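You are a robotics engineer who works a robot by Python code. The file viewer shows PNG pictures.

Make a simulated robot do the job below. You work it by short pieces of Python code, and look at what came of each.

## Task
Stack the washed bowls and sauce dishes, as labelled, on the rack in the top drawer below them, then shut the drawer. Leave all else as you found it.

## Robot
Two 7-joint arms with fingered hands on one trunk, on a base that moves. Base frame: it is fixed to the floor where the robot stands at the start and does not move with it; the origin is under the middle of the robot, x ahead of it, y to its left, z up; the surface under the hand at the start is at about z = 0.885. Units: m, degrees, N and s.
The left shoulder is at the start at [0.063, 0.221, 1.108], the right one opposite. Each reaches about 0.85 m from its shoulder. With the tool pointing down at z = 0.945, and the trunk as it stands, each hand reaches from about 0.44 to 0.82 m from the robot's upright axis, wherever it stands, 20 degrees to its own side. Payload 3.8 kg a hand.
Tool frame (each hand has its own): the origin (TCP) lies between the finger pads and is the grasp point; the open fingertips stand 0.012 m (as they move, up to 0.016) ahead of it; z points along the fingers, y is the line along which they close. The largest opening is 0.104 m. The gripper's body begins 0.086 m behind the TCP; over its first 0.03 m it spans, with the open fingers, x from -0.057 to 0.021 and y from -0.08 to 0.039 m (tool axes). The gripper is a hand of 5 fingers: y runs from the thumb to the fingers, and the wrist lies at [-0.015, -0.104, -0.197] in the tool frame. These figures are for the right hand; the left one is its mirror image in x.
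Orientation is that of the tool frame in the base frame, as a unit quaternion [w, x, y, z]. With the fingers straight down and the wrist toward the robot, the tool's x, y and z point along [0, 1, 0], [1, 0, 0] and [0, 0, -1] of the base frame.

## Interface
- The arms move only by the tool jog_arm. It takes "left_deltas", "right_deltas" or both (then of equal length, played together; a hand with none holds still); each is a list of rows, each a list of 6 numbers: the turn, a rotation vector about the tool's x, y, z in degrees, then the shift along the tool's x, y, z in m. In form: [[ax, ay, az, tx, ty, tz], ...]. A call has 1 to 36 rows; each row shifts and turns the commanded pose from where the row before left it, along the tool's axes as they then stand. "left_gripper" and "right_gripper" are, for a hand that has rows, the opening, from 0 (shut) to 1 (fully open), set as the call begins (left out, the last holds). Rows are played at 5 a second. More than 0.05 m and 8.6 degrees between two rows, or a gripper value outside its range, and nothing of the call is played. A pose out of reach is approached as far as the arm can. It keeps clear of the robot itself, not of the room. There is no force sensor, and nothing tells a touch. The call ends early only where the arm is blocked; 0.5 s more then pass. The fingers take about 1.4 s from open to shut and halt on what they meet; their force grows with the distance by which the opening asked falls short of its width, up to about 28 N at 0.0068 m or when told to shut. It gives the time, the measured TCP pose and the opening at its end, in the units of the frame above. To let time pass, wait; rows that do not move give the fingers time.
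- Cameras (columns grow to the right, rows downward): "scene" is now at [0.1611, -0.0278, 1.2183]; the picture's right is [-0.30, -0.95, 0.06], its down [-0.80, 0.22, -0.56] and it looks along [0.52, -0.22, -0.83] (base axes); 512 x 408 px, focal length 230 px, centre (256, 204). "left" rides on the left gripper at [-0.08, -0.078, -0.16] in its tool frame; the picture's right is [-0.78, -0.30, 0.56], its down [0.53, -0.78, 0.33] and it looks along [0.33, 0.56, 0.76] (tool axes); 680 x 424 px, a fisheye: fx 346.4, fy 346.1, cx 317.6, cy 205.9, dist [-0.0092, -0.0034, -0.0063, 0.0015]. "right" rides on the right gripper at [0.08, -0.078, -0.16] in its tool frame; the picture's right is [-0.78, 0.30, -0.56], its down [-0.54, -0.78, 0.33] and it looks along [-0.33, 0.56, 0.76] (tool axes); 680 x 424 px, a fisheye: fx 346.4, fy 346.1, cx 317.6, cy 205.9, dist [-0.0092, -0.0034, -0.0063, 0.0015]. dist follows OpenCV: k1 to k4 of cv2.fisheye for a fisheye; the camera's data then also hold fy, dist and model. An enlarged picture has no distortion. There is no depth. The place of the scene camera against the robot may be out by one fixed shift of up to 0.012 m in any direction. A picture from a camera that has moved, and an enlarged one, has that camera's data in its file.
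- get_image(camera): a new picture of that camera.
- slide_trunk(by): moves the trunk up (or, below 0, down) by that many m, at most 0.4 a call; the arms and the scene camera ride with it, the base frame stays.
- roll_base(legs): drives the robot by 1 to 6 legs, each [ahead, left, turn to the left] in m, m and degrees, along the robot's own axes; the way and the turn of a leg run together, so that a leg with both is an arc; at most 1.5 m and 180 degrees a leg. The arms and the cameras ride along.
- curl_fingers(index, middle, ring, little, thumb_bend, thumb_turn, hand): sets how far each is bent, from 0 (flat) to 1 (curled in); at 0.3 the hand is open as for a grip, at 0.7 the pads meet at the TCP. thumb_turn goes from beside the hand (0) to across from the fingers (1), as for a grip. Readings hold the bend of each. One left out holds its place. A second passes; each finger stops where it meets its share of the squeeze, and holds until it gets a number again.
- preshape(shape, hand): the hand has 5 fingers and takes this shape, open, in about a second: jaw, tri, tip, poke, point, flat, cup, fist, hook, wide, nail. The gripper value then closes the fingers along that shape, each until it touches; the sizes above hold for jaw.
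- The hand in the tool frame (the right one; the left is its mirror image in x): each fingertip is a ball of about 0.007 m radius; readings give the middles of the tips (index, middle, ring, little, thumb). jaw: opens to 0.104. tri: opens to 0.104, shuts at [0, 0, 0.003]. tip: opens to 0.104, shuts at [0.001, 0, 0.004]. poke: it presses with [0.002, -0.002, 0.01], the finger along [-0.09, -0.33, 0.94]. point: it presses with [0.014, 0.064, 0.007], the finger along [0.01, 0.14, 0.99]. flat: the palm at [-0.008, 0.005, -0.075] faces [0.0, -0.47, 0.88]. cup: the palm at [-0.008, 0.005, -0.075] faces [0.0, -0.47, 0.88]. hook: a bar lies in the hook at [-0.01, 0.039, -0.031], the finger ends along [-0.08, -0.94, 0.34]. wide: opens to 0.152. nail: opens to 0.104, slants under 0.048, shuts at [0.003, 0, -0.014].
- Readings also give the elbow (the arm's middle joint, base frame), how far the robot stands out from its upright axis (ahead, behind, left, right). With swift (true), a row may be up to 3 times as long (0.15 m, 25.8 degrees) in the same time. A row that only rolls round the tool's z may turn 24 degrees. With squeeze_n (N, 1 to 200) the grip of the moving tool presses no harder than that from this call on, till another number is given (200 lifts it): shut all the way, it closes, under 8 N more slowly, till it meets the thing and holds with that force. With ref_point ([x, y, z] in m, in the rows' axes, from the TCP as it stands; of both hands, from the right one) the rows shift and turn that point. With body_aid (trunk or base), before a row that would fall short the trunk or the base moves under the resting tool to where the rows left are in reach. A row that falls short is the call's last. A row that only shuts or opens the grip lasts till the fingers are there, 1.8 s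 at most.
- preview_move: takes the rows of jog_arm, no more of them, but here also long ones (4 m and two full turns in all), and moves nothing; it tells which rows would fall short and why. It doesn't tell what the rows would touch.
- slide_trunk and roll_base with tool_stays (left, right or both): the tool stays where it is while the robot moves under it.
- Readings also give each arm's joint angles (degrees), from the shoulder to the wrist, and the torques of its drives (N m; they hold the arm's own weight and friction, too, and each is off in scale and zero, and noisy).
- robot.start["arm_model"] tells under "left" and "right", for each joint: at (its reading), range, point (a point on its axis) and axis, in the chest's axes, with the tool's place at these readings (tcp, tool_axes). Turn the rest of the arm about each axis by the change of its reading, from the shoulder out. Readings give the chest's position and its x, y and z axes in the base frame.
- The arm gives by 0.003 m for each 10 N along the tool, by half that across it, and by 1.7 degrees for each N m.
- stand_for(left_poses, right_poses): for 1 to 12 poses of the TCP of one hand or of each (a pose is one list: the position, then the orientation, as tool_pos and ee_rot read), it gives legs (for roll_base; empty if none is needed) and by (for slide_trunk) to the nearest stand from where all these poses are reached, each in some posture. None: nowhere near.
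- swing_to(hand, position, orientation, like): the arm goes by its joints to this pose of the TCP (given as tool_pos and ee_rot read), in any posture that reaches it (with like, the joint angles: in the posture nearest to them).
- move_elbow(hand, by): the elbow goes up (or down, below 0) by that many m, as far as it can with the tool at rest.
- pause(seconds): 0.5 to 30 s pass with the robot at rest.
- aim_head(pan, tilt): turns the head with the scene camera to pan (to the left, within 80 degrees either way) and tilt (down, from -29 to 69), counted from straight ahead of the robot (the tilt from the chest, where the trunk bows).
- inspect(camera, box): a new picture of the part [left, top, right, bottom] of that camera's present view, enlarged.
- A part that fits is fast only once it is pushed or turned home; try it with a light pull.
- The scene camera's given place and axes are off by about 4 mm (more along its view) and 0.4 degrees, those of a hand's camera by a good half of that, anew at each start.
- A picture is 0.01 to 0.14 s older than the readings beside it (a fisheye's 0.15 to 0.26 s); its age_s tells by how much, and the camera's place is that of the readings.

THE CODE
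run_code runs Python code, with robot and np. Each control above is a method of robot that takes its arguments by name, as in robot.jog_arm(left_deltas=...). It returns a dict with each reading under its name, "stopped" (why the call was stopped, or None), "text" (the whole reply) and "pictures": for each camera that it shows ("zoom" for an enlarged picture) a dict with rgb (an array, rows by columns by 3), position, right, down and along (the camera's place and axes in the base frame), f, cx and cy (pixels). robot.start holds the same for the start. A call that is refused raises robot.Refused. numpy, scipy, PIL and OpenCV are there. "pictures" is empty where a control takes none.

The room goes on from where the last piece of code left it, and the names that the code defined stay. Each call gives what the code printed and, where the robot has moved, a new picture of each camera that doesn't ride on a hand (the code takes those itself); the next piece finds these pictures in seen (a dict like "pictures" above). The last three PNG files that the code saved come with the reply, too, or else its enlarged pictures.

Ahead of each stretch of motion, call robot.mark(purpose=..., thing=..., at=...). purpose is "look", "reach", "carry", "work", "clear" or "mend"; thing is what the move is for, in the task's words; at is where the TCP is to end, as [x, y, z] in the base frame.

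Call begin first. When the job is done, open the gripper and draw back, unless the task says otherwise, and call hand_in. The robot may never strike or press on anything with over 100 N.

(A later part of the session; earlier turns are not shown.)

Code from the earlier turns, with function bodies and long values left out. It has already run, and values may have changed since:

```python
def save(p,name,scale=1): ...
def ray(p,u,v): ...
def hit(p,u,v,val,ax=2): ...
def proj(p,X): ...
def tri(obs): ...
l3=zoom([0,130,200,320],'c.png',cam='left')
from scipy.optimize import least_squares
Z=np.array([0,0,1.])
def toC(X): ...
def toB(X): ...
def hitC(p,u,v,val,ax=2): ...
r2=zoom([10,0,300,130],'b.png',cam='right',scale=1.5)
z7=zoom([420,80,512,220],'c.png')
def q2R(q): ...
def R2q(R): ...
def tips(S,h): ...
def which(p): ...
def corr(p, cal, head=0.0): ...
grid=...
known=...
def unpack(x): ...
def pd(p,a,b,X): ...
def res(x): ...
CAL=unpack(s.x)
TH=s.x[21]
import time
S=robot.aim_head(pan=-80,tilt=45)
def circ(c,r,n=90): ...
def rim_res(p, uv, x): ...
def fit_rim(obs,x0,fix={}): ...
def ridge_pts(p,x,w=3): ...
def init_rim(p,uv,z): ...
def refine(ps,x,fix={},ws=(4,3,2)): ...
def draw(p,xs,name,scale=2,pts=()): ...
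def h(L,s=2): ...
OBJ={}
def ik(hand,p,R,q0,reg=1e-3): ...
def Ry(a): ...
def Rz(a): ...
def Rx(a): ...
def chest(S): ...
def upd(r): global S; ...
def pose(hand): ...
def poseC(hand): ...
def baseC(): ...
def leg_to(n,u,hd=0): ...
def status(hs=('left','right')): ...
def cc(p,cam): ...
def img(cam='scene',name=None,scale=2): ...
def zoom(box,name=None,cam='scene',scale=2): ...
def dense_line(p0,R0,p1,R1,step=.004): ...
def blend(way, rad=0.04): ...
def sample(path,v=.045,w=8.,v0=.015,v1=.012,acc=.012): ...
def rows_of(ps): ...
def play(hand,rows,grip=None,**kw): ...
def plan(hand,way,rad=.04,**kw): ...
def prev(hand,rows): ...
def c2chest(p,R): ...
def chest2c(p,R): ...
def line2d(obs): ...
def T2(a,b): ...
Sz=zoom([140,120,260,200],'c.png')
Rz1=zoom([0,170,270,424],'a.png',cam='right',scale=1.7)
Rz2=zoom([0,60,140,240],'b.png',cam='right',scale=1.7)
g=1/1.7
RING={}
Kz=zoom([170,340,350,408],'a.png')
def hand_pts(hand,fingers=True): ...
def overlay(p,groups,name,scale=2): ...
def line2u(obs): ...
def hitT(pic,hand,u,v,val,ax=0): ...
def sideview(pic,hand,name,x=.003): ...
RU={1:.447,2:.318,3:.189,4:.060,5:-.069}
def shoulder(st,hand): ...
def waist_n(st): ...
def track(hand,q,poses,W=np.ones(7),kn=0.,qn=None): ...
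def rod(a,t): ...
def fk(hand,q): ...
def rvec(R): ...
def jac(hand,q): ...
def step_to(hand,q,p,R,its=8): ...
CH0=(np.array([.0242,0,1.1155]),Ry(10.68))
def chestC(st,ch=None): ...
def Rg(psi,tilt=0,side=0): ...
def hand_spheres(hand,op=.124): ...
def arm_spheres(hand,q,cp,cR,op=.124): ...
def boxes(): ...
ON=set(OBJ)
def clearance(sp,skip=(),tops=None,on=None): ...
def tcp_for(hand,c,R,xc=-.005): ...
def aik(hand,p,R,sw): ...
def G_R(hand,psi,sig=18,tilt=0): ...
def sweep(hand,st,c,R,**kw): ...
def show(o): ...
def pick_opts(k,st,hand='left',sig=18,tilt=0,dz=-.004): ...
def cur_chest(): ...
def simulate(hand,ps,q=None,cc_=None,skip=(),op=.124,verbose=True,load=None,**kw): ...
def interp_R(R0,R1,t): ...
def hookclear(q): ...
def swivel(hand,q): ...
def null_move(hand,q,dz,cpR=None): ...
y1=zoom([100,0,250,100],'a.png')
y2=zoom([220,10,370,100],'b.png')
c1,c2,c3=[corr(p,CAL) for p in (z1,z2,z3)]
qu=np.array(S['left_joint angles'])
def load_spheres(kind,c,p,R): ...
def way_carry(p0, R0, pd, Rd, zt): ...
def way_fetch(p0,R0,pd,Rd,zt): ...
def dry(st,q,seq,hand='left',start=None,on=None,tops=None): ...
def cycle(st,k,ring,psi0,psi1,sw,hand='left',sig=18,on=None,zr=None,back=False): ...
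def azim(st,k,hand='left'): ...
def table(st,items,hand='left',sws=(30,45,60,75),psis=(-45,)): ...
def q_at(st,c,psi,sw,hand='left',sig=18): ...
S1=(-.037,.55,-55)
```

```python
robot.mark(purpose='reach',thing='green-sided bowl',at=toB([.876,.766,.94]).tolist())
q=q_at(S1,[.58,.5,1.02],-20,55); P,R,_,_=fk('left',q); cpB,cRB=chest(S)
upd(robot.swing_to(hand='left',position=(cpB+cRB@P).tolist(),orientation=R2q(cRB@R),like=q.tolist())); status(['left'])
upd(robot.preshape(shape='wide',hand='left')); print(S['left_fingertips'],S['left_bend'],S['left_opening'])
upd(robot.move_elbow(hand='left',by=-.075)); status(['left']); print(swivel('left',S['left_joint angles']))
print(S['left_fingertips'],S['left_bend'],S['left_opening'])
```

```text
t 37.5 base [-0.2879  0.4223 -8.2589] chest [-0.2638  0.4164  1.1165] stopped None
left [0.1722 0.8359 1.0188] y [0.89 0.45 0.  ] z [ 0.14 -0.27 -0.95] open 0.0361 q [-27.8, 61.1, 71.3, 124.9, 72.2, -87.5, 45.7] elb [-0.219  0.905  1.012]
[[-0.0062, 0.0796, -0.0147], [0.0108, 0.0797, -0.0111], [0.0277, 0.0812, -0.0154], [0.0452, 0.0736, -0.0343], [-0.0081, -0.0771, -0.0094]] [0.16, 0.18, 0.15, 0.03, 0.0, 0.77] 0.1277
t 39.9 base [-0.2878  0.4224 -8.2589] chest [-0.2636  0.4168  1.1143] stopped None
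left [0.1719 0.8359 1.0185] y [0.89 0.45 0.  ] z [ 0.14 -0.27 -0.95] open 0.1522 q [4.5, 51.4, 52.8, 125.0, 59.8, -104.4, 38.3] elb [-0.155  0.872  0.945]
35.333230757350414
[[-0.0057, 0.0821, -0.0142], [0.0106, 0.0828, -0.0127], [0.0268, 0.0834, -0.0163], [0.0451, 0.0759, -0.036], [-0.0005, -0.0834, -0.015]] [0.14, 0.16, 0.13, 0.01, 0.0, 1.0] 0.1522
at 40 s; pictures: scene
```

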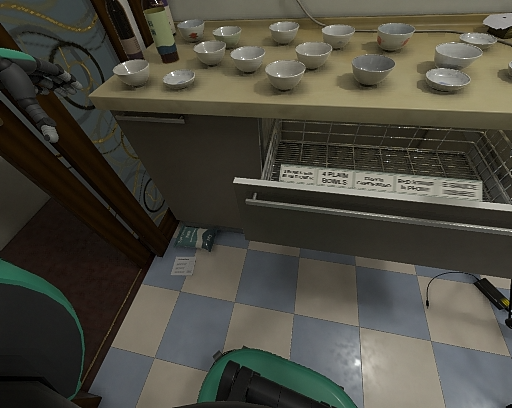

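```python
upd(robot.roll_base(legs=[leg_to(*S1)])); 
upd(robot.aim_head(pan=42,tilt=38)); status(); print(S['stands out'])
P5=img('scene','a.png',2.5); img('left','b.png',1.6)
```

```text
t 44.1 base [ -0.0376   0.5477 -55.0589] chest [-0.0232  0.5309  1.1142] stopped None
left [0.5788 0.4996 1.0185] y [ 0.94 -0.34  0.  ] z [-0.11 -0.29 -0.95] open 0.1522 q [4.5, 51.2, 52.9, 124.8, 60.0, -104.2, 38.2] elb [0.379 0.762 0.943]
right [ 0.052  -0.0379  0.9383] y [ 0.57 -0.82 -0.  ] z [-0.  0. -1.] open 0.1035 q [49.2, 54.6, -23.9, 117.7, 49.0, -89.9, 35.9] elb [-0.295  0.133  0.988]
[0.611, 0.356, 0.575, 0.532]
at 44 s; pictures: scene, a.png, b.png
```

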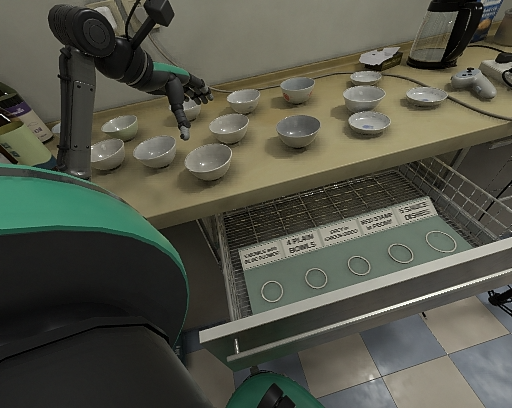

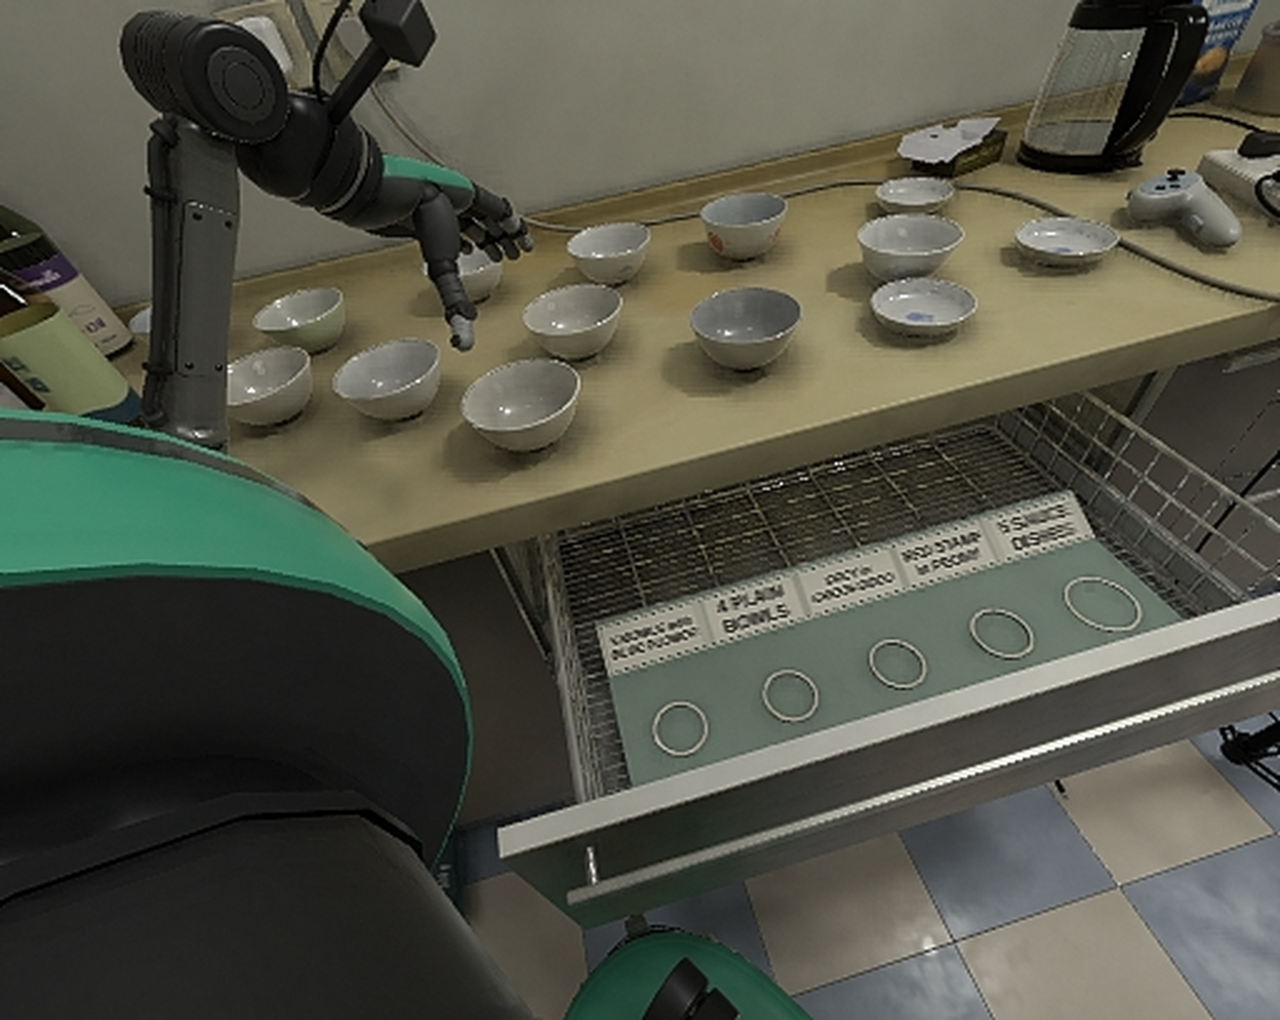

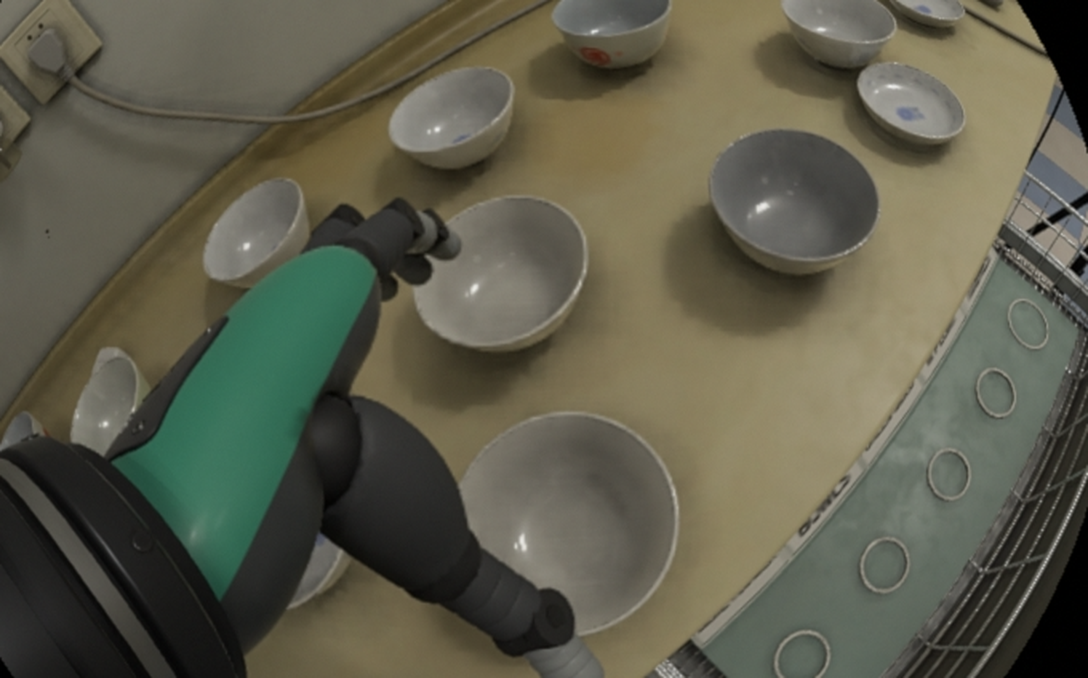

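```python
def projF(p,X):
    if p.get('model')!='fisheye': return proj(p,X)
    X=np.atleast_2d(X)-p['position']; a=X@p['right']; b=X@p['down']; c=X@p['along']; r=np.hypot(a,b)+1e-12; t=np.arctan2(r,c); k=p['dist']
    td=t*(1+k[0]*t**2+k[1]*t**4+k[2]*t**6+k[3]*t**8); return np.stack([p['cx']+p['f']*td*a/r,p['cy']+p['fy']*td*b/r],-1)
def look(cam,c,r,name=None,scale=None,mg=1.25,full=None):
    p=full or img(cam); uv=projF(p,circ(c,r*mg,24)); lo=uv.min(0); hi=uv.max(0); Hh,Ww=p['rgb'].shape[:2]
    box=[max(0,lo[0]),max(0,lo[1]),min(Ww,hi[0]),min(Hh,hi[1])]
    if box[2]-box[0]<8 or box[3]-box[1]<8: return None
    return zoom(box,name,cam,scale or (2 if cam=='scene' else 1.4))
fs=img('scene'); fl=img('left'); DATA=[]
for k_ in RU:
    x=np.array([.366,RU[k_],.604,RING[k_][0][3]]); a=look('scene',x,x[3],mg=1.8,full=fs); b_=look('left',x,x[3],mg=1.8,full=fl)
    xs=refine([a],x,{2:.604},ws=(25,10,4))[0]; xl=refine([b_],x,{2:.604},ws=(30,10,4))[0]
    obs=[(a,ridge_pts(a,xs,4)),(b_,ridge_pts(b_,xl,4))]; x2,e=fit_rim(obs,x); print(k_,xs,xl,'both',x2,round(e,2)); DATA.append(('ring%d'%k_,obs,x2))
for k_ in('F','Wm','Grey','Bf2','dA','Wb'):
    x=OBJ[k_]; a=look('scene',x,x[3],full=fs); b_=look('left',x,x[3],full=fl)
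    xs=refine([a],x,{2:x[2]},ws=(20,8,3))[0]; xl=refine([b_],x,{2:x[2]},ws=(25,10,4))[0]
    obs=[(a,ridge_pts(a,xs,3)),(b_,ridge_pts(b_,xl,4))]; x2,e=fit_rim(obs,x); print(k_,x,xs,xl,'both',x2,round(e,2)); DATA.append((k_,obs,x2))
    if k_=='F': draw(b_,[xl],'a.png',1.4); draw(a,[xs],'b.png')
```

```text
1 [0.3722 0.445  0.604  0.0282] [0.3612 0.4459 0.604  0.0284] both [0.3654 0.4468 0.6198 0.0276] 2.99
2 [0.372  0.3155 0.604  0.0282] [0.3604 0.3159 0.604  0.0284] both [0.3642 0.3207 0.6223 0.0274] 1.7
3 [0.3718 0.1863 0.604  0.0281] [0.3601 0.185  0.604  0.0284] both [0.3642 0.1944 0.6219 0.0275] 0.81
4 [0.3718 0.057  0.604  0.03  ] [0.3614 0.0547 0.604  0.0295] both [0.365  0.0674 0.6203 0.0289] 1.72
5 [ 0.3706 -0.0704  0.604   0.0355] [ 0.361  -0.0738  0.604   0.0359] both [ 0.3645 -0.0577  0.62    0.0349] 2.03
F [0.5611 0.5068 0.9438 0.0541] [0.5679 0.5104 0.9438 0.0539] [0.5637 0.5126 0.9438 0.0543] both [0.5629 0.5106 0.9469 0.0532] 1.46
Wm [0.7023 0.4377 0.943  0.0541] [0.709  0.4402 0.943  0.054 ] [0.7053 0.4421 0.943  0.0546] both [0.7033 0.4425 0.9455 0.054 ] 1.48
Grey [0.6035 0.2758 0.943  0.0542] [0.6101 0.278  0.943  0.0541] [0.6056 0.2788 0.943  0.0546] both [0.6044 0.2808 0.946  0.0539] 1.71
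Bf2 [0.8657 0.3623 0.943  0.0537] [0.8728 0.3654 0.943  0.0538] [0.8719 0.3669 0.943  0.0547] both [0.8715 0.3668 0.9433 0.0545] 1.17
dA [0.5979 0.0854 0.9112 0.0499] [0.604  0.0835 0.9112 0.0496] [0.5974 0.0815 0.9112 0.0505] both [0.595  0.0904 0.9171 0.0491] 1.04
Wb [0.9142 0.5537 0.943  0.0537] [0.9198 0.5552 0.943  0.052 ] [0.9199 0.5609 0.943  0.0546] both [0.9199 0.5608 0.943  0.0546] 0.93
at 44 s; pictures: a.png, b.png
```

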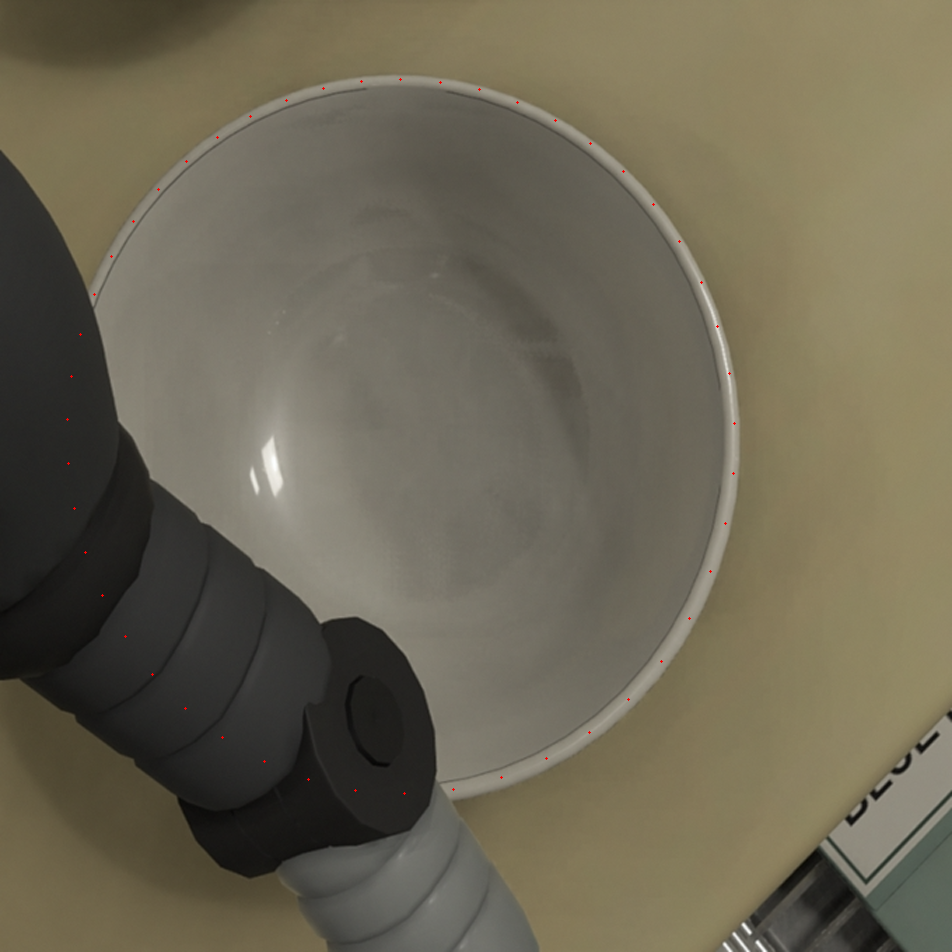

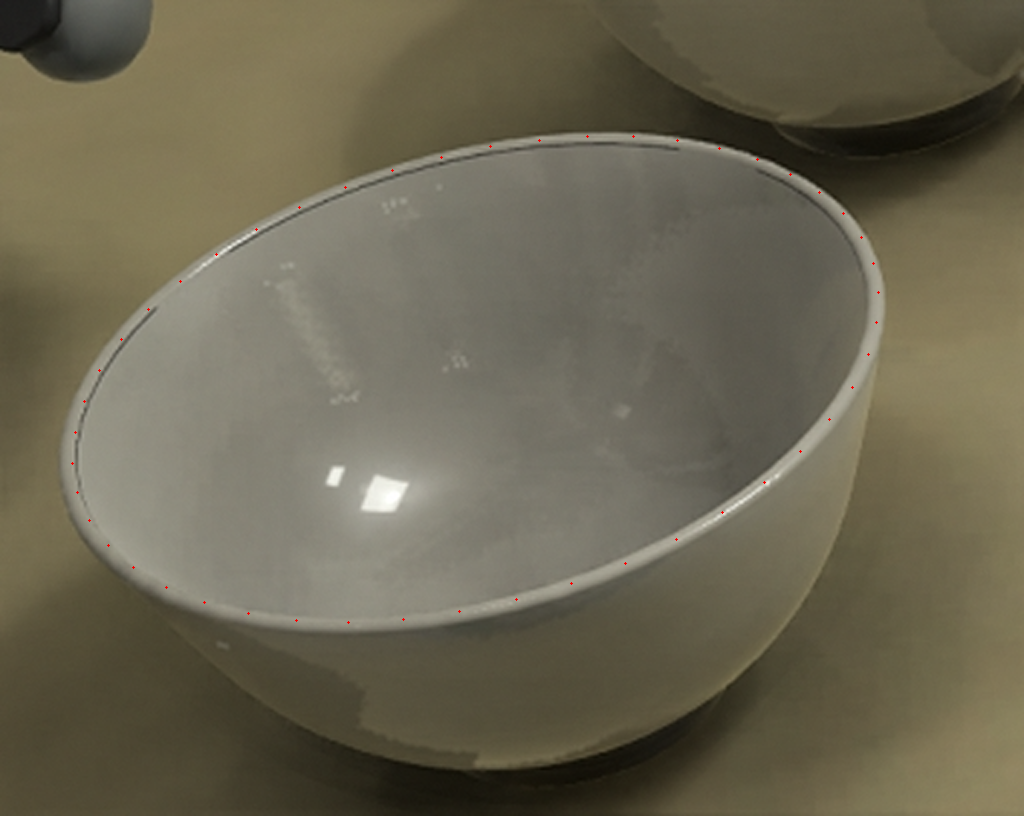

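```python
fz=zoom([160,65,230,150],'a.png'); print(proj(fz,tips(S,'left'))*2)
gz=zoom([280,290,512,408],'b.png'); 
lz=zoom([190,100,330,220],'c.png',cam='left',scale=1.4); print(proj(lz,tips(S,'left'))*1.4)
S3=S
for i in(0,-1):
    for j in(0,-1,-2,1): print(i,j,(proj(gz,toB([.4509+.3005*i,.0882+.3005*j,0]))*2).round())
```

```text
[[666.4728 328.265 ]
 [615.3363 359.8212]
 [553.6469 371.3009]
 [435.1998 338.8984]
 [426.7785 705.1229]]
[[ 641.3818  452.715 ]
 [ 536.7347  543.6012]
 [ 405.7708  611.2556]
 [ 155.9662  689.3955]
 [1201.5874 2319.2503]]
0 0 [290. 365.]
0 -1 [533. 290.]
0 -2 [767. 217.]
0 1 [ 37. 444.]
-1 0 [453. 685.]
-1 -1 [746. 586.]
-1 -2 [1025.  491.]
-1 1 [147. 789.]
at 44 s; pictures: a.png, b.png, c.png
```

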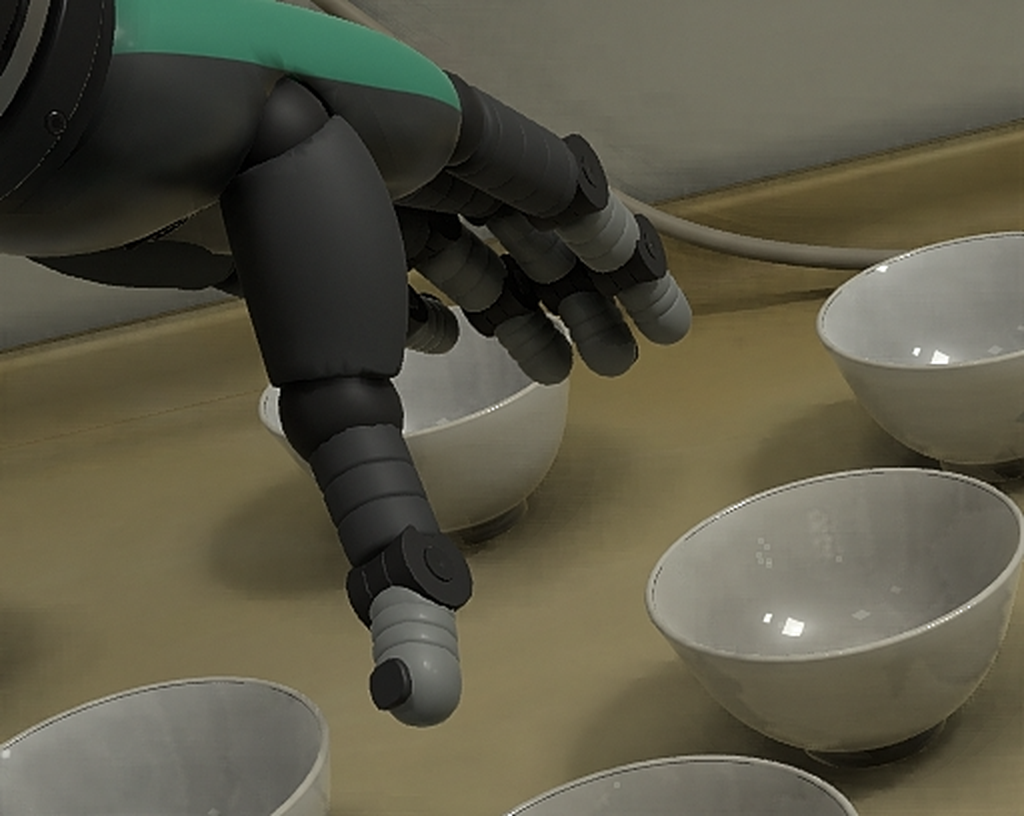

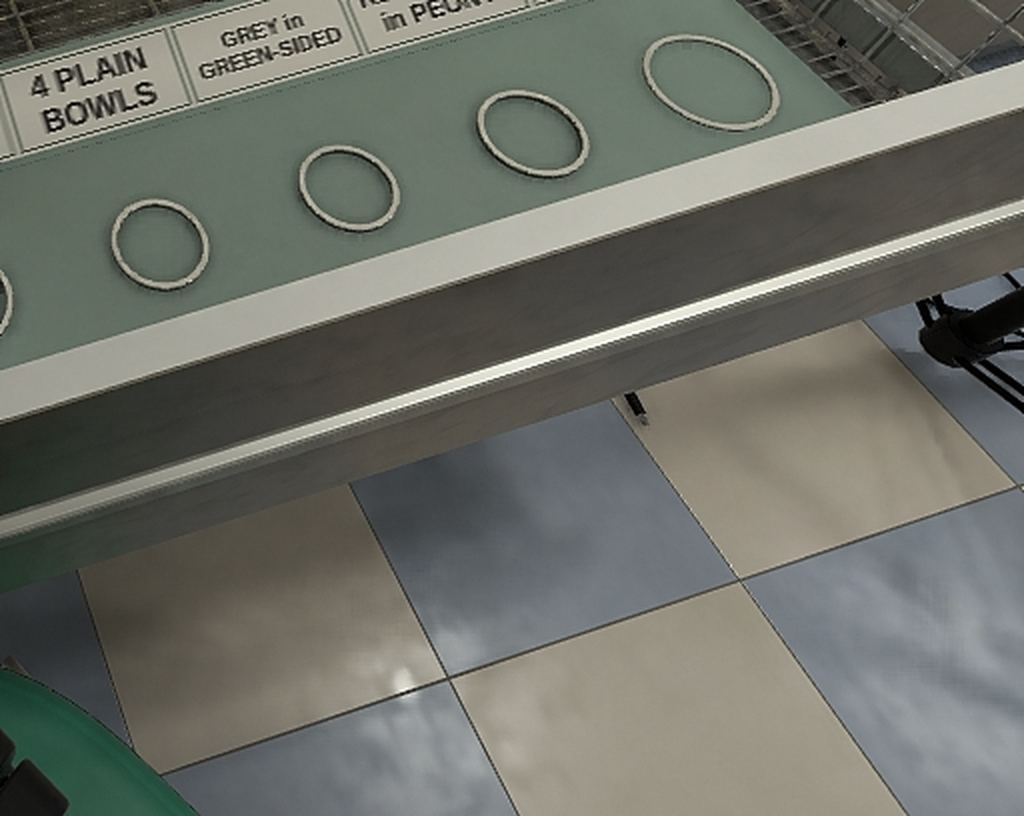

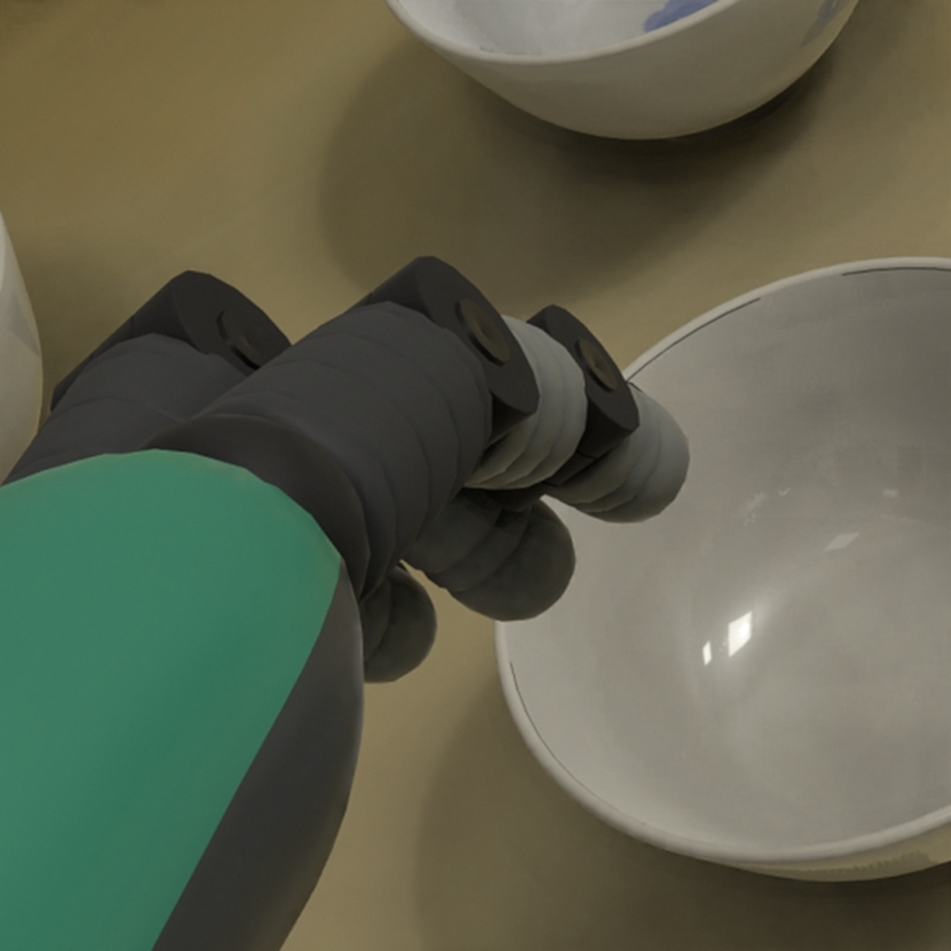

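```python
BST={0:(0,-.0052,.1),1:None,2:None,3:None}
def stB(n,u,hd): x=toB([n,u,0]); return (x[0],x[1],hd+np.degrees(TH))
BST[1]=stB(-.1532,.1784,-.3589);BST[2]=stB(-.288,.4226,-8.2589);BST[3]=tuple(S3['robot x, y, heading'])
CO=[]  # (name,pic,stance,poseid,uv)
def addc(name,p,st,pid,x,ws=(5,3,2),n=20):
    xx,e,nn=refine([p],x,{2:x[2]},ws=ws); uv=ridge_pts(p,xx,2.5); r=abs(rim_res(p,uv,xx)); uv=uv[r<max(.8,2*np.median(r))]
    CO.append((name,p,st,pid,uv[np.linspace(0,len(uv)-1,min(n,len(uv))).astype(int)]))
c7,cr2,cl3=[corr(p,CAL) for p in (z7,r2,l3)]
for nm,p in[('W',c7),('dA',c3),('fu',c3),('L1',c1),('F',c2),('Wm',c2),('Wb',c2),('Bf2',c3),('Grey',c3),('G',c2),('Bf',c2),('W2',c2),('Red',c2),('dL',c1),('dB',c7),('dC',c7)]: addc(nm,p,0,'s0',OBJ[nm])
for nm in('W','dA','fu'): addc(nm,cr2,0,'r0',OBJ[nm])
for nm in('L1','F'): addc(nm,cl3,0,'l0',OBJ[nm])
for nm in('L1','W2','Red','G','dL'): addc(nm,y1,2,'s2',OBJ[nm])
for nm in('Bf','F','Wb','Wm','Bf2'): addc(nm,y2,2,'s2',OBJ[nm])
for nm,obs,x2 in DATA:
    if nm=='Wb': obs=obs[1:]
    for p,uv in obs:
        xx,e=fit_rim([(p,uv)],x2,{2:x2[2]}); r=abs(rim_res(p,uv,xx)); uv=uv[r<max(.8,2*np.median(r))]
        CO.append((nm,p,3,p['cam'][0]+'3',uv[np.linspace(0,len(uv)-1,20).astype(int)]))
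for k_,p,pid in[(3,Rz2,'r1'),(4,Rz1,'r1'),(5,Rz1,'r1')]: addc('ring%d'%k_,p,1,pid,RING[k_][0],ws=(8,4,3))
GR=[(corr(p,CAL),0,p['cam'][0]+'0',[(a/sc,b/sc,i,j) for a,b,i,j in L]) for p,sc,L in grid]
GR+=[(gz,3,'s3',[(448/2,678/2,-1,0),(740/2,579/2,-1,-1),(1018/2,486/2,-1,-2)]),(Kz,1,'s1',[(239/2,434/2,-1,1),(610/2,430/2,-1,0),(981/2,427/2,-1,-1)]),
 (Rz1,1,'r1',[(624*g,713*g,-2,-1),(844*g,732*g,-2,-2),(703*g,1118*g,-3,-2)])]
GR=GR[:-1]
t3=tips(S3,'left')
KN=[(corr(p,CAL),0,None,a,b,X) for p,a,b,X in known]+[(fz,3,None,420/2,684/2,t3[4]),(fz,3,None,664/2,316/2,t3[0]),(fz,3,None,609/2,347/2,t3[1]),(fz,3,None,546/2,357/2,t3[2]),
 (lz,3,None,628/1.4,460/1.4,t3[0]),(lz,3,None,514/1.4,558/1.4,t3[1]),(lz,3,None,380/1.4,625/1.4,t3[2])]
tk=toB(np.array([[.4556,.2859,.7848],[.4624,.267,.7831],[.4563,.2493,.787]]))
KN+=[(Sz,1,None,679/2,416/2,tk[0]),(Sz,1,None,734/2,405/2,tk[1]),(Sz,1,None,784/2,411/2,tk[2])]
names=sorted({c[0] for c in CO}); pids=sorted({c[3] for c in CO}|{g_[2] for g_ in GR}); print(pids)
def kindof(nm): return 'ring' if nm.startswith('ring') else 'd' if nm[0]=='d' else 'f' if nm in('fu','Red') else 'b'
def bundle():
    idx={};x0=[];pr=[];mu=[]
    def add(k,v,s,m=None):
        v=np.atleast_1d(v).astype(float); idx[k]=slice(len(x0),len(x0)+len(v)); x0.extend(v); pr.extend(np.broadcast_to(s,v.shape)); mu.extend(v if m is None else m)
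    add('shift',np.zeros(3),.007,-CAL['shift'])
    for cam,st_,sr in(('scene',.003,.005),('left',.0015,.003),('right',.0015,.003)):
        add(cam+'t',np.zeros(3),st_,-CAL[cam][0]); add(cam+'r',np.zeros(3),sr,-CAL[cam][1])
    for st in BST: add(('st',st),np.zeros(3),[1e-5]*3 if st==0 else [.002,.002,.002])
    for pid in pids: add(pid,np.zeros(6),[.0005]*3+[.001 if pid[0]=='s' else .002]*3)
    for nm in names: add(nm,OBJ[nm][:2] if nm in OBJ else [.366,RU[int(nm[-1])]],1)
    add('Hb',[.943,.0542],1);add('Hd',[.911,.05],1);add('Hf',[.946,.0543],1);add('Hring',[.604],1);add('rr',[.0282]*3+[.03,.0356],1);add('grid',[.4509,.0882,.3005,0],[1,1,.001,.003])
    x0,pr,mu=map(np.array,(x0,pr,mu))
    def cor(p,st,pid,x,world=True):
        cam=p['cam']; cal={'shift':x[idx['shift']],cam:(x[idx[cam+'t']],x[idx[cam+'r']])}; q=corr(p,cal,BST[st][2])
        if pid: e=x[idx[pid]]; q=corr(q,{'shift':np.zeros(3),cam:(e[:3],e[3:])})
        if world:
            e=x[idx[('st',st)]]; b0=np.array([*BST[st][:2],0]); Rr=rod(Z,e[2]); q['position']=b0+Rr@(q['position']-b0)+[e[0],e[1],0]
            for k in('right','down','along'): q[k]=Rr@q[k]
        return q
    def obj(nm,x):
        k=kindof(nm); return np.r_[x[idx[nm]],x[idx['Hring']][0],x[idx['rr']][int(nm[-1])-1]] if k=='ring' else np.r_[x[idx[nm]],x[idx['H'+k]]]
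    def f(x):
        out=[(x-mu)/pr]
        for nm,p,st,pid,uv in CO:
            q=cor(p,st,pid,x); o=obj(nm,x); d=q['along']+(uv[:,:1]-q['cx'])/q['f']*q['right']+(uv[:,1:]-q['cy'])/q['f']*q['down']
            d=toC(d); oo=toC(q['position']); Hh=oo+d*((o[2]-oo[2])/d[:,2:]); v=Hh[:,:2]-o[:2]; r=np.linalg.norm(v,axis=1); v/=r[:,None]
            tg=np.c_[-v[:,1],v[:,0],np.zeros(len(v))]; nn=np.cross(d,tg); nn/=np.linalg.norm(nn,axis=1)[:,None]
            out.append((r-o[3])*abs((nn[:,:2]*v).sum(1))/.0008)
        gg=x[idx['grid']]
        for p,st,pid,L in GR:
            q=cor(p,st,pid,x)
            for a,b,i,j in L: out.append(pd(q,a,b,toB(rod(Z,gg[3])@np.array([gg[0]+gg[2]*i,gg[1]+gg[2]*j,0])))/.001)
        for p,st,pid,a,b,X in KN: out.append(pd(cor(p,st,None,x,False),a,b,X)/.0012)
        return np.concatenate(out)
    s=least_squares(f,x0,x_scale=.001,loss='soft_l1',max_nfev=12); return s,idx,obj
t0=time.time(); sB,idx,objf=bundle(); print(time.time()-t0,np.sqrt(np.mean(sB.fun**2)))
for k_,v in idx.items():
    if k_ not in names: print(k_,sB.x[v])
for nm in names: print(nm,objf(nm,sB.x))
print(sB.fun[-3*len(KN):].reshape(-1,3).round(1).tolist())
```

```text
['l0', 'l3', 'r0', 'r1', 's0', 's1', 's2', 's3']
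29.156001329421997 1.0961120052318492
shift [ 0.0113 -0.0045 -0.0018]
scenet [-0.007   0.0086 -0.0084]
scener [ 0.0006 -0.0019 -0.0034]
leftt [ 0.0011 -0.0015  0.0027]
leftr [-0.002  -0.0001  0.0003]
rightt [-0.0013  0.0008 -0.0007]
rightr [ 0.0001 -0.0005 -0.0009]
('st', 0) [ 0. -0. -0.]
('st', 1) [-0.0018 -0.0006 -0.0007]
('st', 2) [-0.0015  0.0007 -0.0004]
('st', 3) [-0.0004  0.0022 -0.0004]
l0 [-0.0001  0.0001 -0.0008 -0.0023 -0.0005  0.0006]
l3 [ 0.0016  0.     -0.0006  0.0003 -0.0006 -0.0006]
r0 [ 0.0002 -0.     -0.0005  0.0018  0.0008  0.0004]
r1 [-0.0013  0.0002  0.0006 -0.0033 -0.0003 -0.0005]
s0 [ 0.0001 -0.0007  0.0004  0.0004 -0.0002  0.0005]
s1 [ 0.0002 -0.0001  0.      0.0001  0.0007 -0.0005]
s2 [ 0.0001  0.0001  0.      0.0002 -0.0002  0.0002]
s3 [-0.0001  0.0003 -0.0008  0.0002  0.0001  0.0002]
Hb [0.9413 0.0544]
Hd [0.9123 0.0497]
Hf [0.9462 0.0546]
Hring [0.6098]
rr [0.028  0.028  0.028  0.0296 0.0353]
grid [0.4502 0.0882 0.3005 0.0023]
Bf [0.6714 0.644  0.9413 0.0544]
Bf2 [0.8703 0.3666 0.9413 0.0544]
F [0.5631 0.5118 0.9413 0.0544]
G [0.8795 0.7729 0.9413 0.0544]
Grey [0.605  0.2781 0.9413 0.0544]
L1 [0.5593 0.9967 0.9413 0.0544]
Red [0.955  0.9488 0.9462 0.0546]
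W [0.6904 0.0501 0.9413 0.0544]
W2 [0.7235 0.7898 0.9413 0.0544]
Wb [0.9185 0.56   0.9413 0.0544]
Wm [0.7044 0.4414 0.9413 0.0544]
dA [0.5956 0.0856 0.9123 0.0497]
dB [ 0.873  -0.073   0.9123  0.0497]
dC [ 0.6572 -0.1296  0.9123  0.0497]
dL [0.5641 0.8452 0.9123 0.0497]
fu [0.8551 0.1856 0.9462 0.0546]
ring1 [0.3616 0.4456 0.6098 0.028 ]
ring2 [0.3614 0.3173 0.6098 0.028 ]
ring3 [0.3615 0.1889 0.6098 0.028 ]
ring4 [0.3623 0.0604 0.6098 0.0296]
ring5 [ 0.362  -0.0664  0.6098  0.0353]
[[-0.1, 0.2, -0.4], [0.2, 0.1, 0.2], [-0.8, -0.8, -0.4], [-0.4, -0.1, -0.4], [0.0, -2.4, -1.1], [0.2, -1.6, -0.6], [-0.8, -1.3, 0.5], [0.7, 0.1, 0.6], [0.0, 0.1, 0.1], [0.1, -0.1, 0.5], [-0.1, 0.2, -0.3], [-0.1, 0.5, -0.6], [-0.1, -0.0, -0.0], [-0.7, 0.2, -0.7], [-0.7, 0.4, -0.7], [5.8, 20.5, 5.8], [4.9, 20.8, 3.9], [4.5, 20.3, 2.7]]
at 44 s; pictures: none, as the robot has not moved
```

```python
KN=KN[:-3]
import inspect as _i
def bundle(sig_shift=.007,sig_t=.003,sig_w=1e-5,nfev=10):
    idx={};x0=[];pr=[];mu=[]
    def add(k,v,s,m=None):
        v=np.atleast_1d(v).astype(float); idx[k]=slice(len(x0),len(x0)+len(v)); x0.extend(v); pr.extend(np.broadcast_to(s,v.shape)); mu.extend(v if m is None else m)
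    add('shift',-CAL['shift'],sig_shift); add('wshift',np.zeros(3),sig_w)
    for cam,st_,sr in(('scene',sig_t,.005),('left',.0015,.003),('right',.0015,.003)):
        add(cam+'t',np.zeros(3),st_,-CAL[cam][0]); add(cam+'r',np.zeros(3),sr,-CAL[cam][1])
    for st in BST: add(('st',st),np.zeros(3),[1e-5]*3 if st==0 else [.002,.002,.002])
    for pid in pids: add(pid,np.zeros(6),[.0005]*3+[.001 if pid[0]=='s' else .002]*3)
    for nm in names: add(nm,OBJ[nm][:2] if nm in OBJ else [.366,RU[int(nm[-1])]],1)
    add('Hb',[.943,.0542],1);add('Hd',[.911,.05],1);add('Hf',[.946,.0543],1);add('Hring',[.604],1);add('rr',[.0282]*3+[.03,.0356],1);add('grid',[.4509,.0882,.3005,0],[1,1,.001,.003])
    x0,pr,mu=map(np.array,(x0,pr,mu))
    def cor(p,st,pid,x,world=True):
        cam=p['cam']; Rc=np.stack([p['right'],p['down'],p['along']],1); t=x[idx[cam+'t']].copy(); w=x[idx[cam+'r']].copy()
        if pid: e=x[idx[pid]]; t+=e[:3]; w+=e[3:]
        pos=p['position']+Rc@t
        if cam=='scene': pos=pos+rod(Z,np.radians(BST[st][2]))@x[idx['shift']]+x[idx['wshift']]
        a=np.linalg.norm(w)+1e-12; Rc=Rc@rod(w/a,a)
        if world:
            e=x[idx[('st',st)]]; b0=np.array([*BST[st][:2],0]); Rr=rod(Z,e[2]); pos=b0+Rr@(pos-b0)+[e[0],e[1],0]; Rc=Rr@Rc
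        return dict(position=pos,right=Rc[:,0],down=Rc[:,1],along=Rc[:,2],f=p['f'],cx=p['cx'],cy=p['cy'])
    def obj(nm,x):
        k=kindof(nm); return np.r_[x[idx[nm]],x[idx['Hring']][0],x[idx['rr']][int(nm[-1])-1]] if k=='ring' else np.r_[x[idx[nm]],x[idx['H'+k]]]
    def f(x):
        out=[(x-mu)/pr]
        for nm,p,st,pid,uv in CO:
            q=cor(p,st,pid,x); o=obj(nm,x); d=q['along']+(uv[:,:1]-q['cx'])/q['f']*q['right']+(uv[:,1:]-q['cy'])/q['f']*q['down']
            d=toC(d); oo=toC(q['position']); Hh=oo+d*((o[2]-oo[2])/d[:,2:]); v=Hh[:,:2]-o[:2]; r=np.linalg.norm(v,axis=1); v/=r[:,None]
            rad=(d[:,:2]*v).sum(1); out.append((r-o[3])*abs(d[:,2])/np.hypot(d[:,2],rad)/.001)
        gg=x[idx['grid']]
        for p,st,pid,L in GR:
            q=cor(p,st,pid,x)
            for a,b,i,j in L: out.append(pd(q,a,b,toB(rod(Z,gg[3])@np.array([gg[0]+gg[2]*i,gg[1]+gg[2]*j,0])))/.001)
        for p,st,pid,a,b,X in KN: out.append(pd(cor(p,st,None,x,False),a,b,X)/.0012)
        return np.concatenate(out)
    s=least_squares(f,x0,x_scale=.001,max_nfev=nfev); return s,idx,obj
FITS={}
for nm_,args in[('robot',(.007,.003,1e-5)),('camera',(1e-5,.008,1e-5)),('world',(1e-5,.003,.007))]:
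    sB,idx,objf=bundle(*args,nfev=5); FITS[nm_]=(sB,idx,objf)
    print(nm_,round(sB.cost,1),'shift',sB.x[idx['shift']]+CAL['shift'],'w',sB.x[idx['wshift']],'t',sB.x[idx['scenet']]+CAL['scene'][0],'r',sB.x[idx['scener']]+CAL['scene'][1],'L',sB.x[idx['leftt']]+CAL['left'][0],sB.x[idx['leftr']]+CAL['left'][1],'\n   ',sB.x[idx['Hb']],sB.x[idx['Hd']],objf('ring3',sB.x),objf('G',sB.x),[sB.x[idx[('st',s_)]] for s_ in(1,2,3)])
```

```text
robot 75.7 shift [ 0.0028 -0.0014 -0.0024] w [-0.  0. -0.] t [-0.008   0.003  -0.0039] r [-0.0024 -0.006   0.0017] L [ 0.0006 -0.0038  0.0009] [-0.0027 -0.0006  0.0014] 
    [0.9411 0.0544] [0.9121 0.0496] [0.3629 0.1885 0.6103 0.0279] [0.8813 0.7711 0.9411 0.0544] [array([-0.0019,  0.0007, -0.0008]), array([-0.001 ,  0.0002,  0.0001]), array([-0.0009,  0.0006, -0.0004])]
camera 76.4 shift [ 0. -0. -0.] w [-0.  0. -0.] t [-0.0059  0.0028 -0.0004] r [-0.0022 -0.0055  0.002 ] L [ 0.0004 -0.0039  0.0012] [-0.0026 -0.0004  0.0016] 
    [0.9411 0.0544] [0.9121 0.0496] [0.3629 0.1887 0.6107 0.0279] [0.8812 0.7704 0.9411 0.0544] [array([-0.0015,  0.0011, -0.0008]), array([-0.0008,  0.    ,  0.0001]), array([-0.0016,  0.0003, -0.0006])]
world 67.2 shift [ 0. -0. -0.] w [-0.0021  0.0056 -0.0008] t [-0.0009  0.001  -0.0015] r [-0.002  -0.0053  0.0025] L [ 0.0007 -0.0034  0.0004] [-0.0022 -0.0003  0.0021] 
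    [0.941  0.0545] [0.912  0.0497] [0.3626 0.1887 0.6094 0.028 ] [0.8824 0.772  0.941  0.0545] [array([-0.0012,  0.0009, -0.0009]), array([-0.0001,  0.0007,  0.0004]), array([0.0003, 0.0007, 0.    ])]
at 44 s; pictures: none, as the robot has not moved
```

```python
sB,idx,objf=FITS['world']; xB=sB.x
CAL2={c:(CAL[c][0]+xB[idx[c+'t']],CAL[c][1]+xB[idx[c+'r']]) for c in('scene','left','right')}; CAL2['shift']=xB[idx['wshift']].copy()
def cc(p,cam):
    p['cam']=cam; return corr(p,CAL2,0.)
for nm in names:
    if nm in OBJ: OBJ[nm]=objf(nm,xB)
RC={k:objf('ring%d'%k,xB) for k in RU}; print(RC)
for k_ in RU: RU[k_]=RC[k_][1]
DN=-.003; TRAY=.606
def grasp_pose(k,psi,sig=18,hand='left',tilt=0,depth=.004):
    R=G_R(hand,psi,sig,tilt); return tcp_for(hand,OBJ[k][:3]+[0,0,-depth],R),R
def go(hand,way,grip=None,check=True,skip=(),load=None,op=.13,force=False,on=None,tops=None,sq=None,minc=.004,**kw):
    ps=sample(blend([poseC(hand)]+list(way)),**kw); rows=rows_of(ps)
    if check:
        q,w,e,lw,Q=simulate(hand,ps,skip=skip,load=load,op=op,on=on,tops=tops)
        if not force and (w[0]<minc or e>.002 or lw[0]<.006): print('NOT PLAYED'); return False
    return play(hand,rows,grip,**({'squeeze_n':sq} if sq else {}))
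pG,RG_=grasp_pose('G',35)
robot.mark(purpose='reach',thing='green-sided bowl',at=toB(pG).tolist())
go('left',[(pG+[0,0,.055],RG_)],grip=.86); status(['left']); print(S['left_fingertips'],S['left_bend'])
a=look('left',OBJ['G'],.056,'a.png',mg=1.35); x,e,n=refine([a],OBJ['G'],{2:OBJ['G'][2]},ws=(25,10,4)); print(x,x-OBJ['G'],e,n); print(refine([a],x,{3:.0545},ws=(4,)))
draw(a,[x],'a.png',1.4); b_=look('scene',OBJ['G']+[0,0,.02,0],.056,'b.png',mg=2)
```

```text
{1: array([0.3632, 0.4456, 0.6094, 0.028 ]), 2: array([0.3628, 0.3172, 0.6094, 0.028 ]), 3: array([0.3626, 0.1887, 0.6094, 0.028 ]), 4: array([0.3632, 0.0601, 0.6094, 0.0296]), 5: array([ 0.3626, -0.0668,  0.6094,  0.0353])}
  rows 13 clear 40 G sph 35 row 11 | load 9000 None None| err 0.1 | lim j6 11 | dq 10 | q [ 13.  86.  25.  44.  55. -67.  47.] elb [0.44 0.77 1.1 ]
t 47.7 base [ -0.0376   0.5477 -55.0589] chest [-0.024   0.5321  1.1151] stopped None
left [0.8872 0.7692 0.9926] y [ 0.82  0.58 -0.  ] z [ 0.18 -0.25 -0.95] open 0.1305 q [6.5, 88.9, 24.2, 41.9, 61.3, -63.8, 47.8] elb [0.434 0.768 1.112]
[[-0.0066, 0.0715, -0.0051], [0.0111, 0.0728, -0.0053], [0.0269, 0.0723, -0.0081], [0.0442, 0.0693, -0.0287], [-0.0003, -0.0728, -0.0058]] [0.22, 0.23, 0.21, 0.13, 0.0, 1.0]
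[0.8826 0.7713 0.941  0.054 ] [ 0.0002 -0.0007  0.     -0.0005] 0.31825932332219775 [60]
(array([0.8829, 0.772 , 0.9389, 0.0545]), 0.30492672007125, [60])
at 48 s; pictures: scene, a.png, b.png
```

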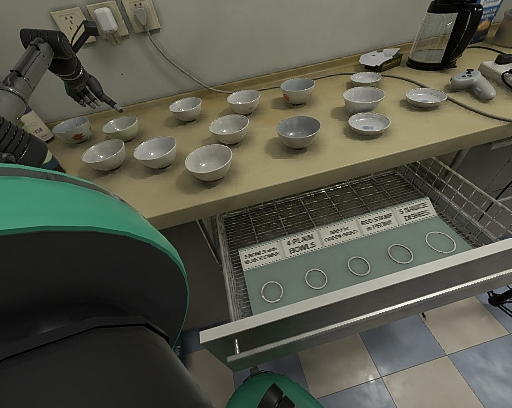

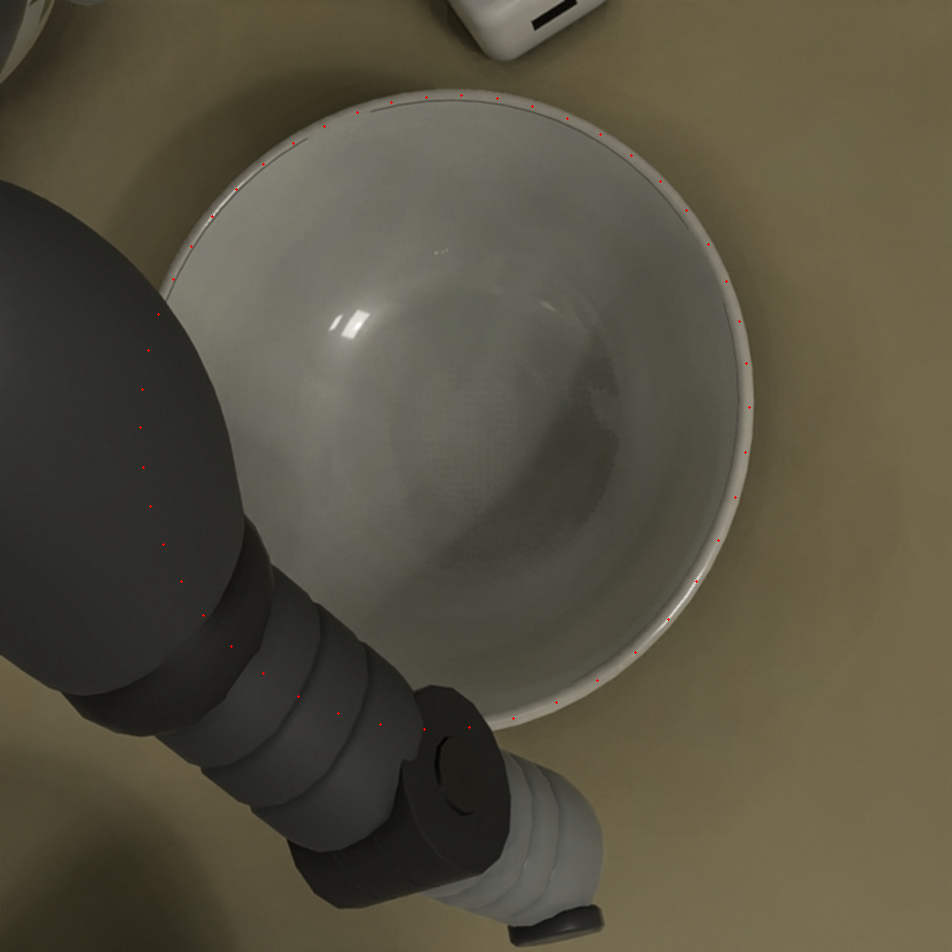

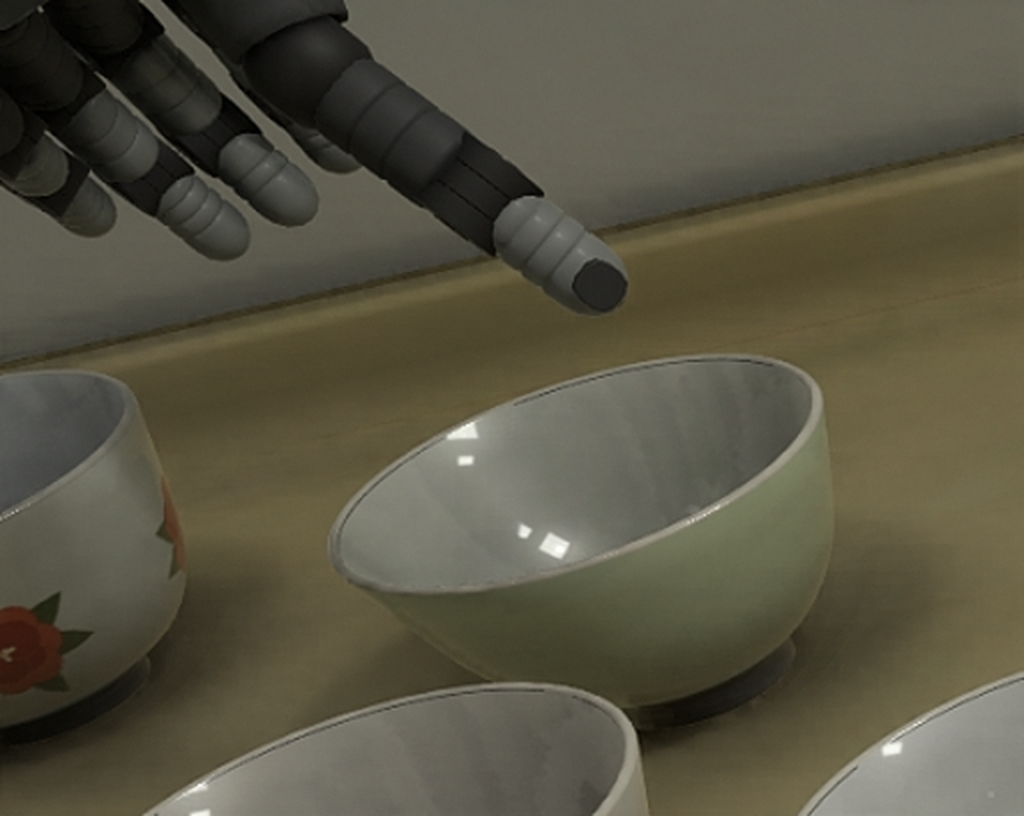

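```python
OBJ['G'][:2]=x[:2]; OBJ['G'][2]=.9405; ON.discard('G')
pG,RG_=grasp_pose('G',35,depth=.005)
go('left',[(pG,RG_)],v=.025,v1=.006)
upd(robot.jog_arm(left_deltas=[[0]*6],left_gripper=.64,squeeze_n=12)); status(['left']); print(np.array(S['left_fingertips']),S['left_bend'])
a=look('left',OBJ['G'],.056,'a.png',mg=1.35); b_=look('scene',OBJ['G']+[0,0,0,0],.056,'b.png',mg=1.8)
```

```text
rows 4 clear 40 counter sph 35 row 3 | load 9000 None None| err 0.1 | lim j4 40 | dq 4 | q [  6.  80.  30.  46.  51. -62.  49.] elb [0.43 0.77 1.07]
t 50.1 base [ -0.0376   0.5477 -55.0589] chest [-0.0253  0.5322  1.1155] stopped None
left [0.8827 0.7646 0.9401] y [ 0.82  0.57 -0.  ] z [ 0.18 -0.26 -0.95] open 0.1017 q [6.2, 79.6, 31.5, 46.6, 50.2, -63.2, 48.8] elb [0.429 0.773 1.069]
[[-0.0072  0.0599  0.0023]
 [ 0.0111  0.0578  0.004 ]
 [ 0.0278  0.0551 -0.0003]
 [ 0.0416  0.0503 -0.016 ]
 [-0.0011 -0.0604  0.0007]] [0.29, 0.31, 0.34, 0.37, 0.21, 0.97]
at 50 s; pictures: scene, a.png, b.png
```

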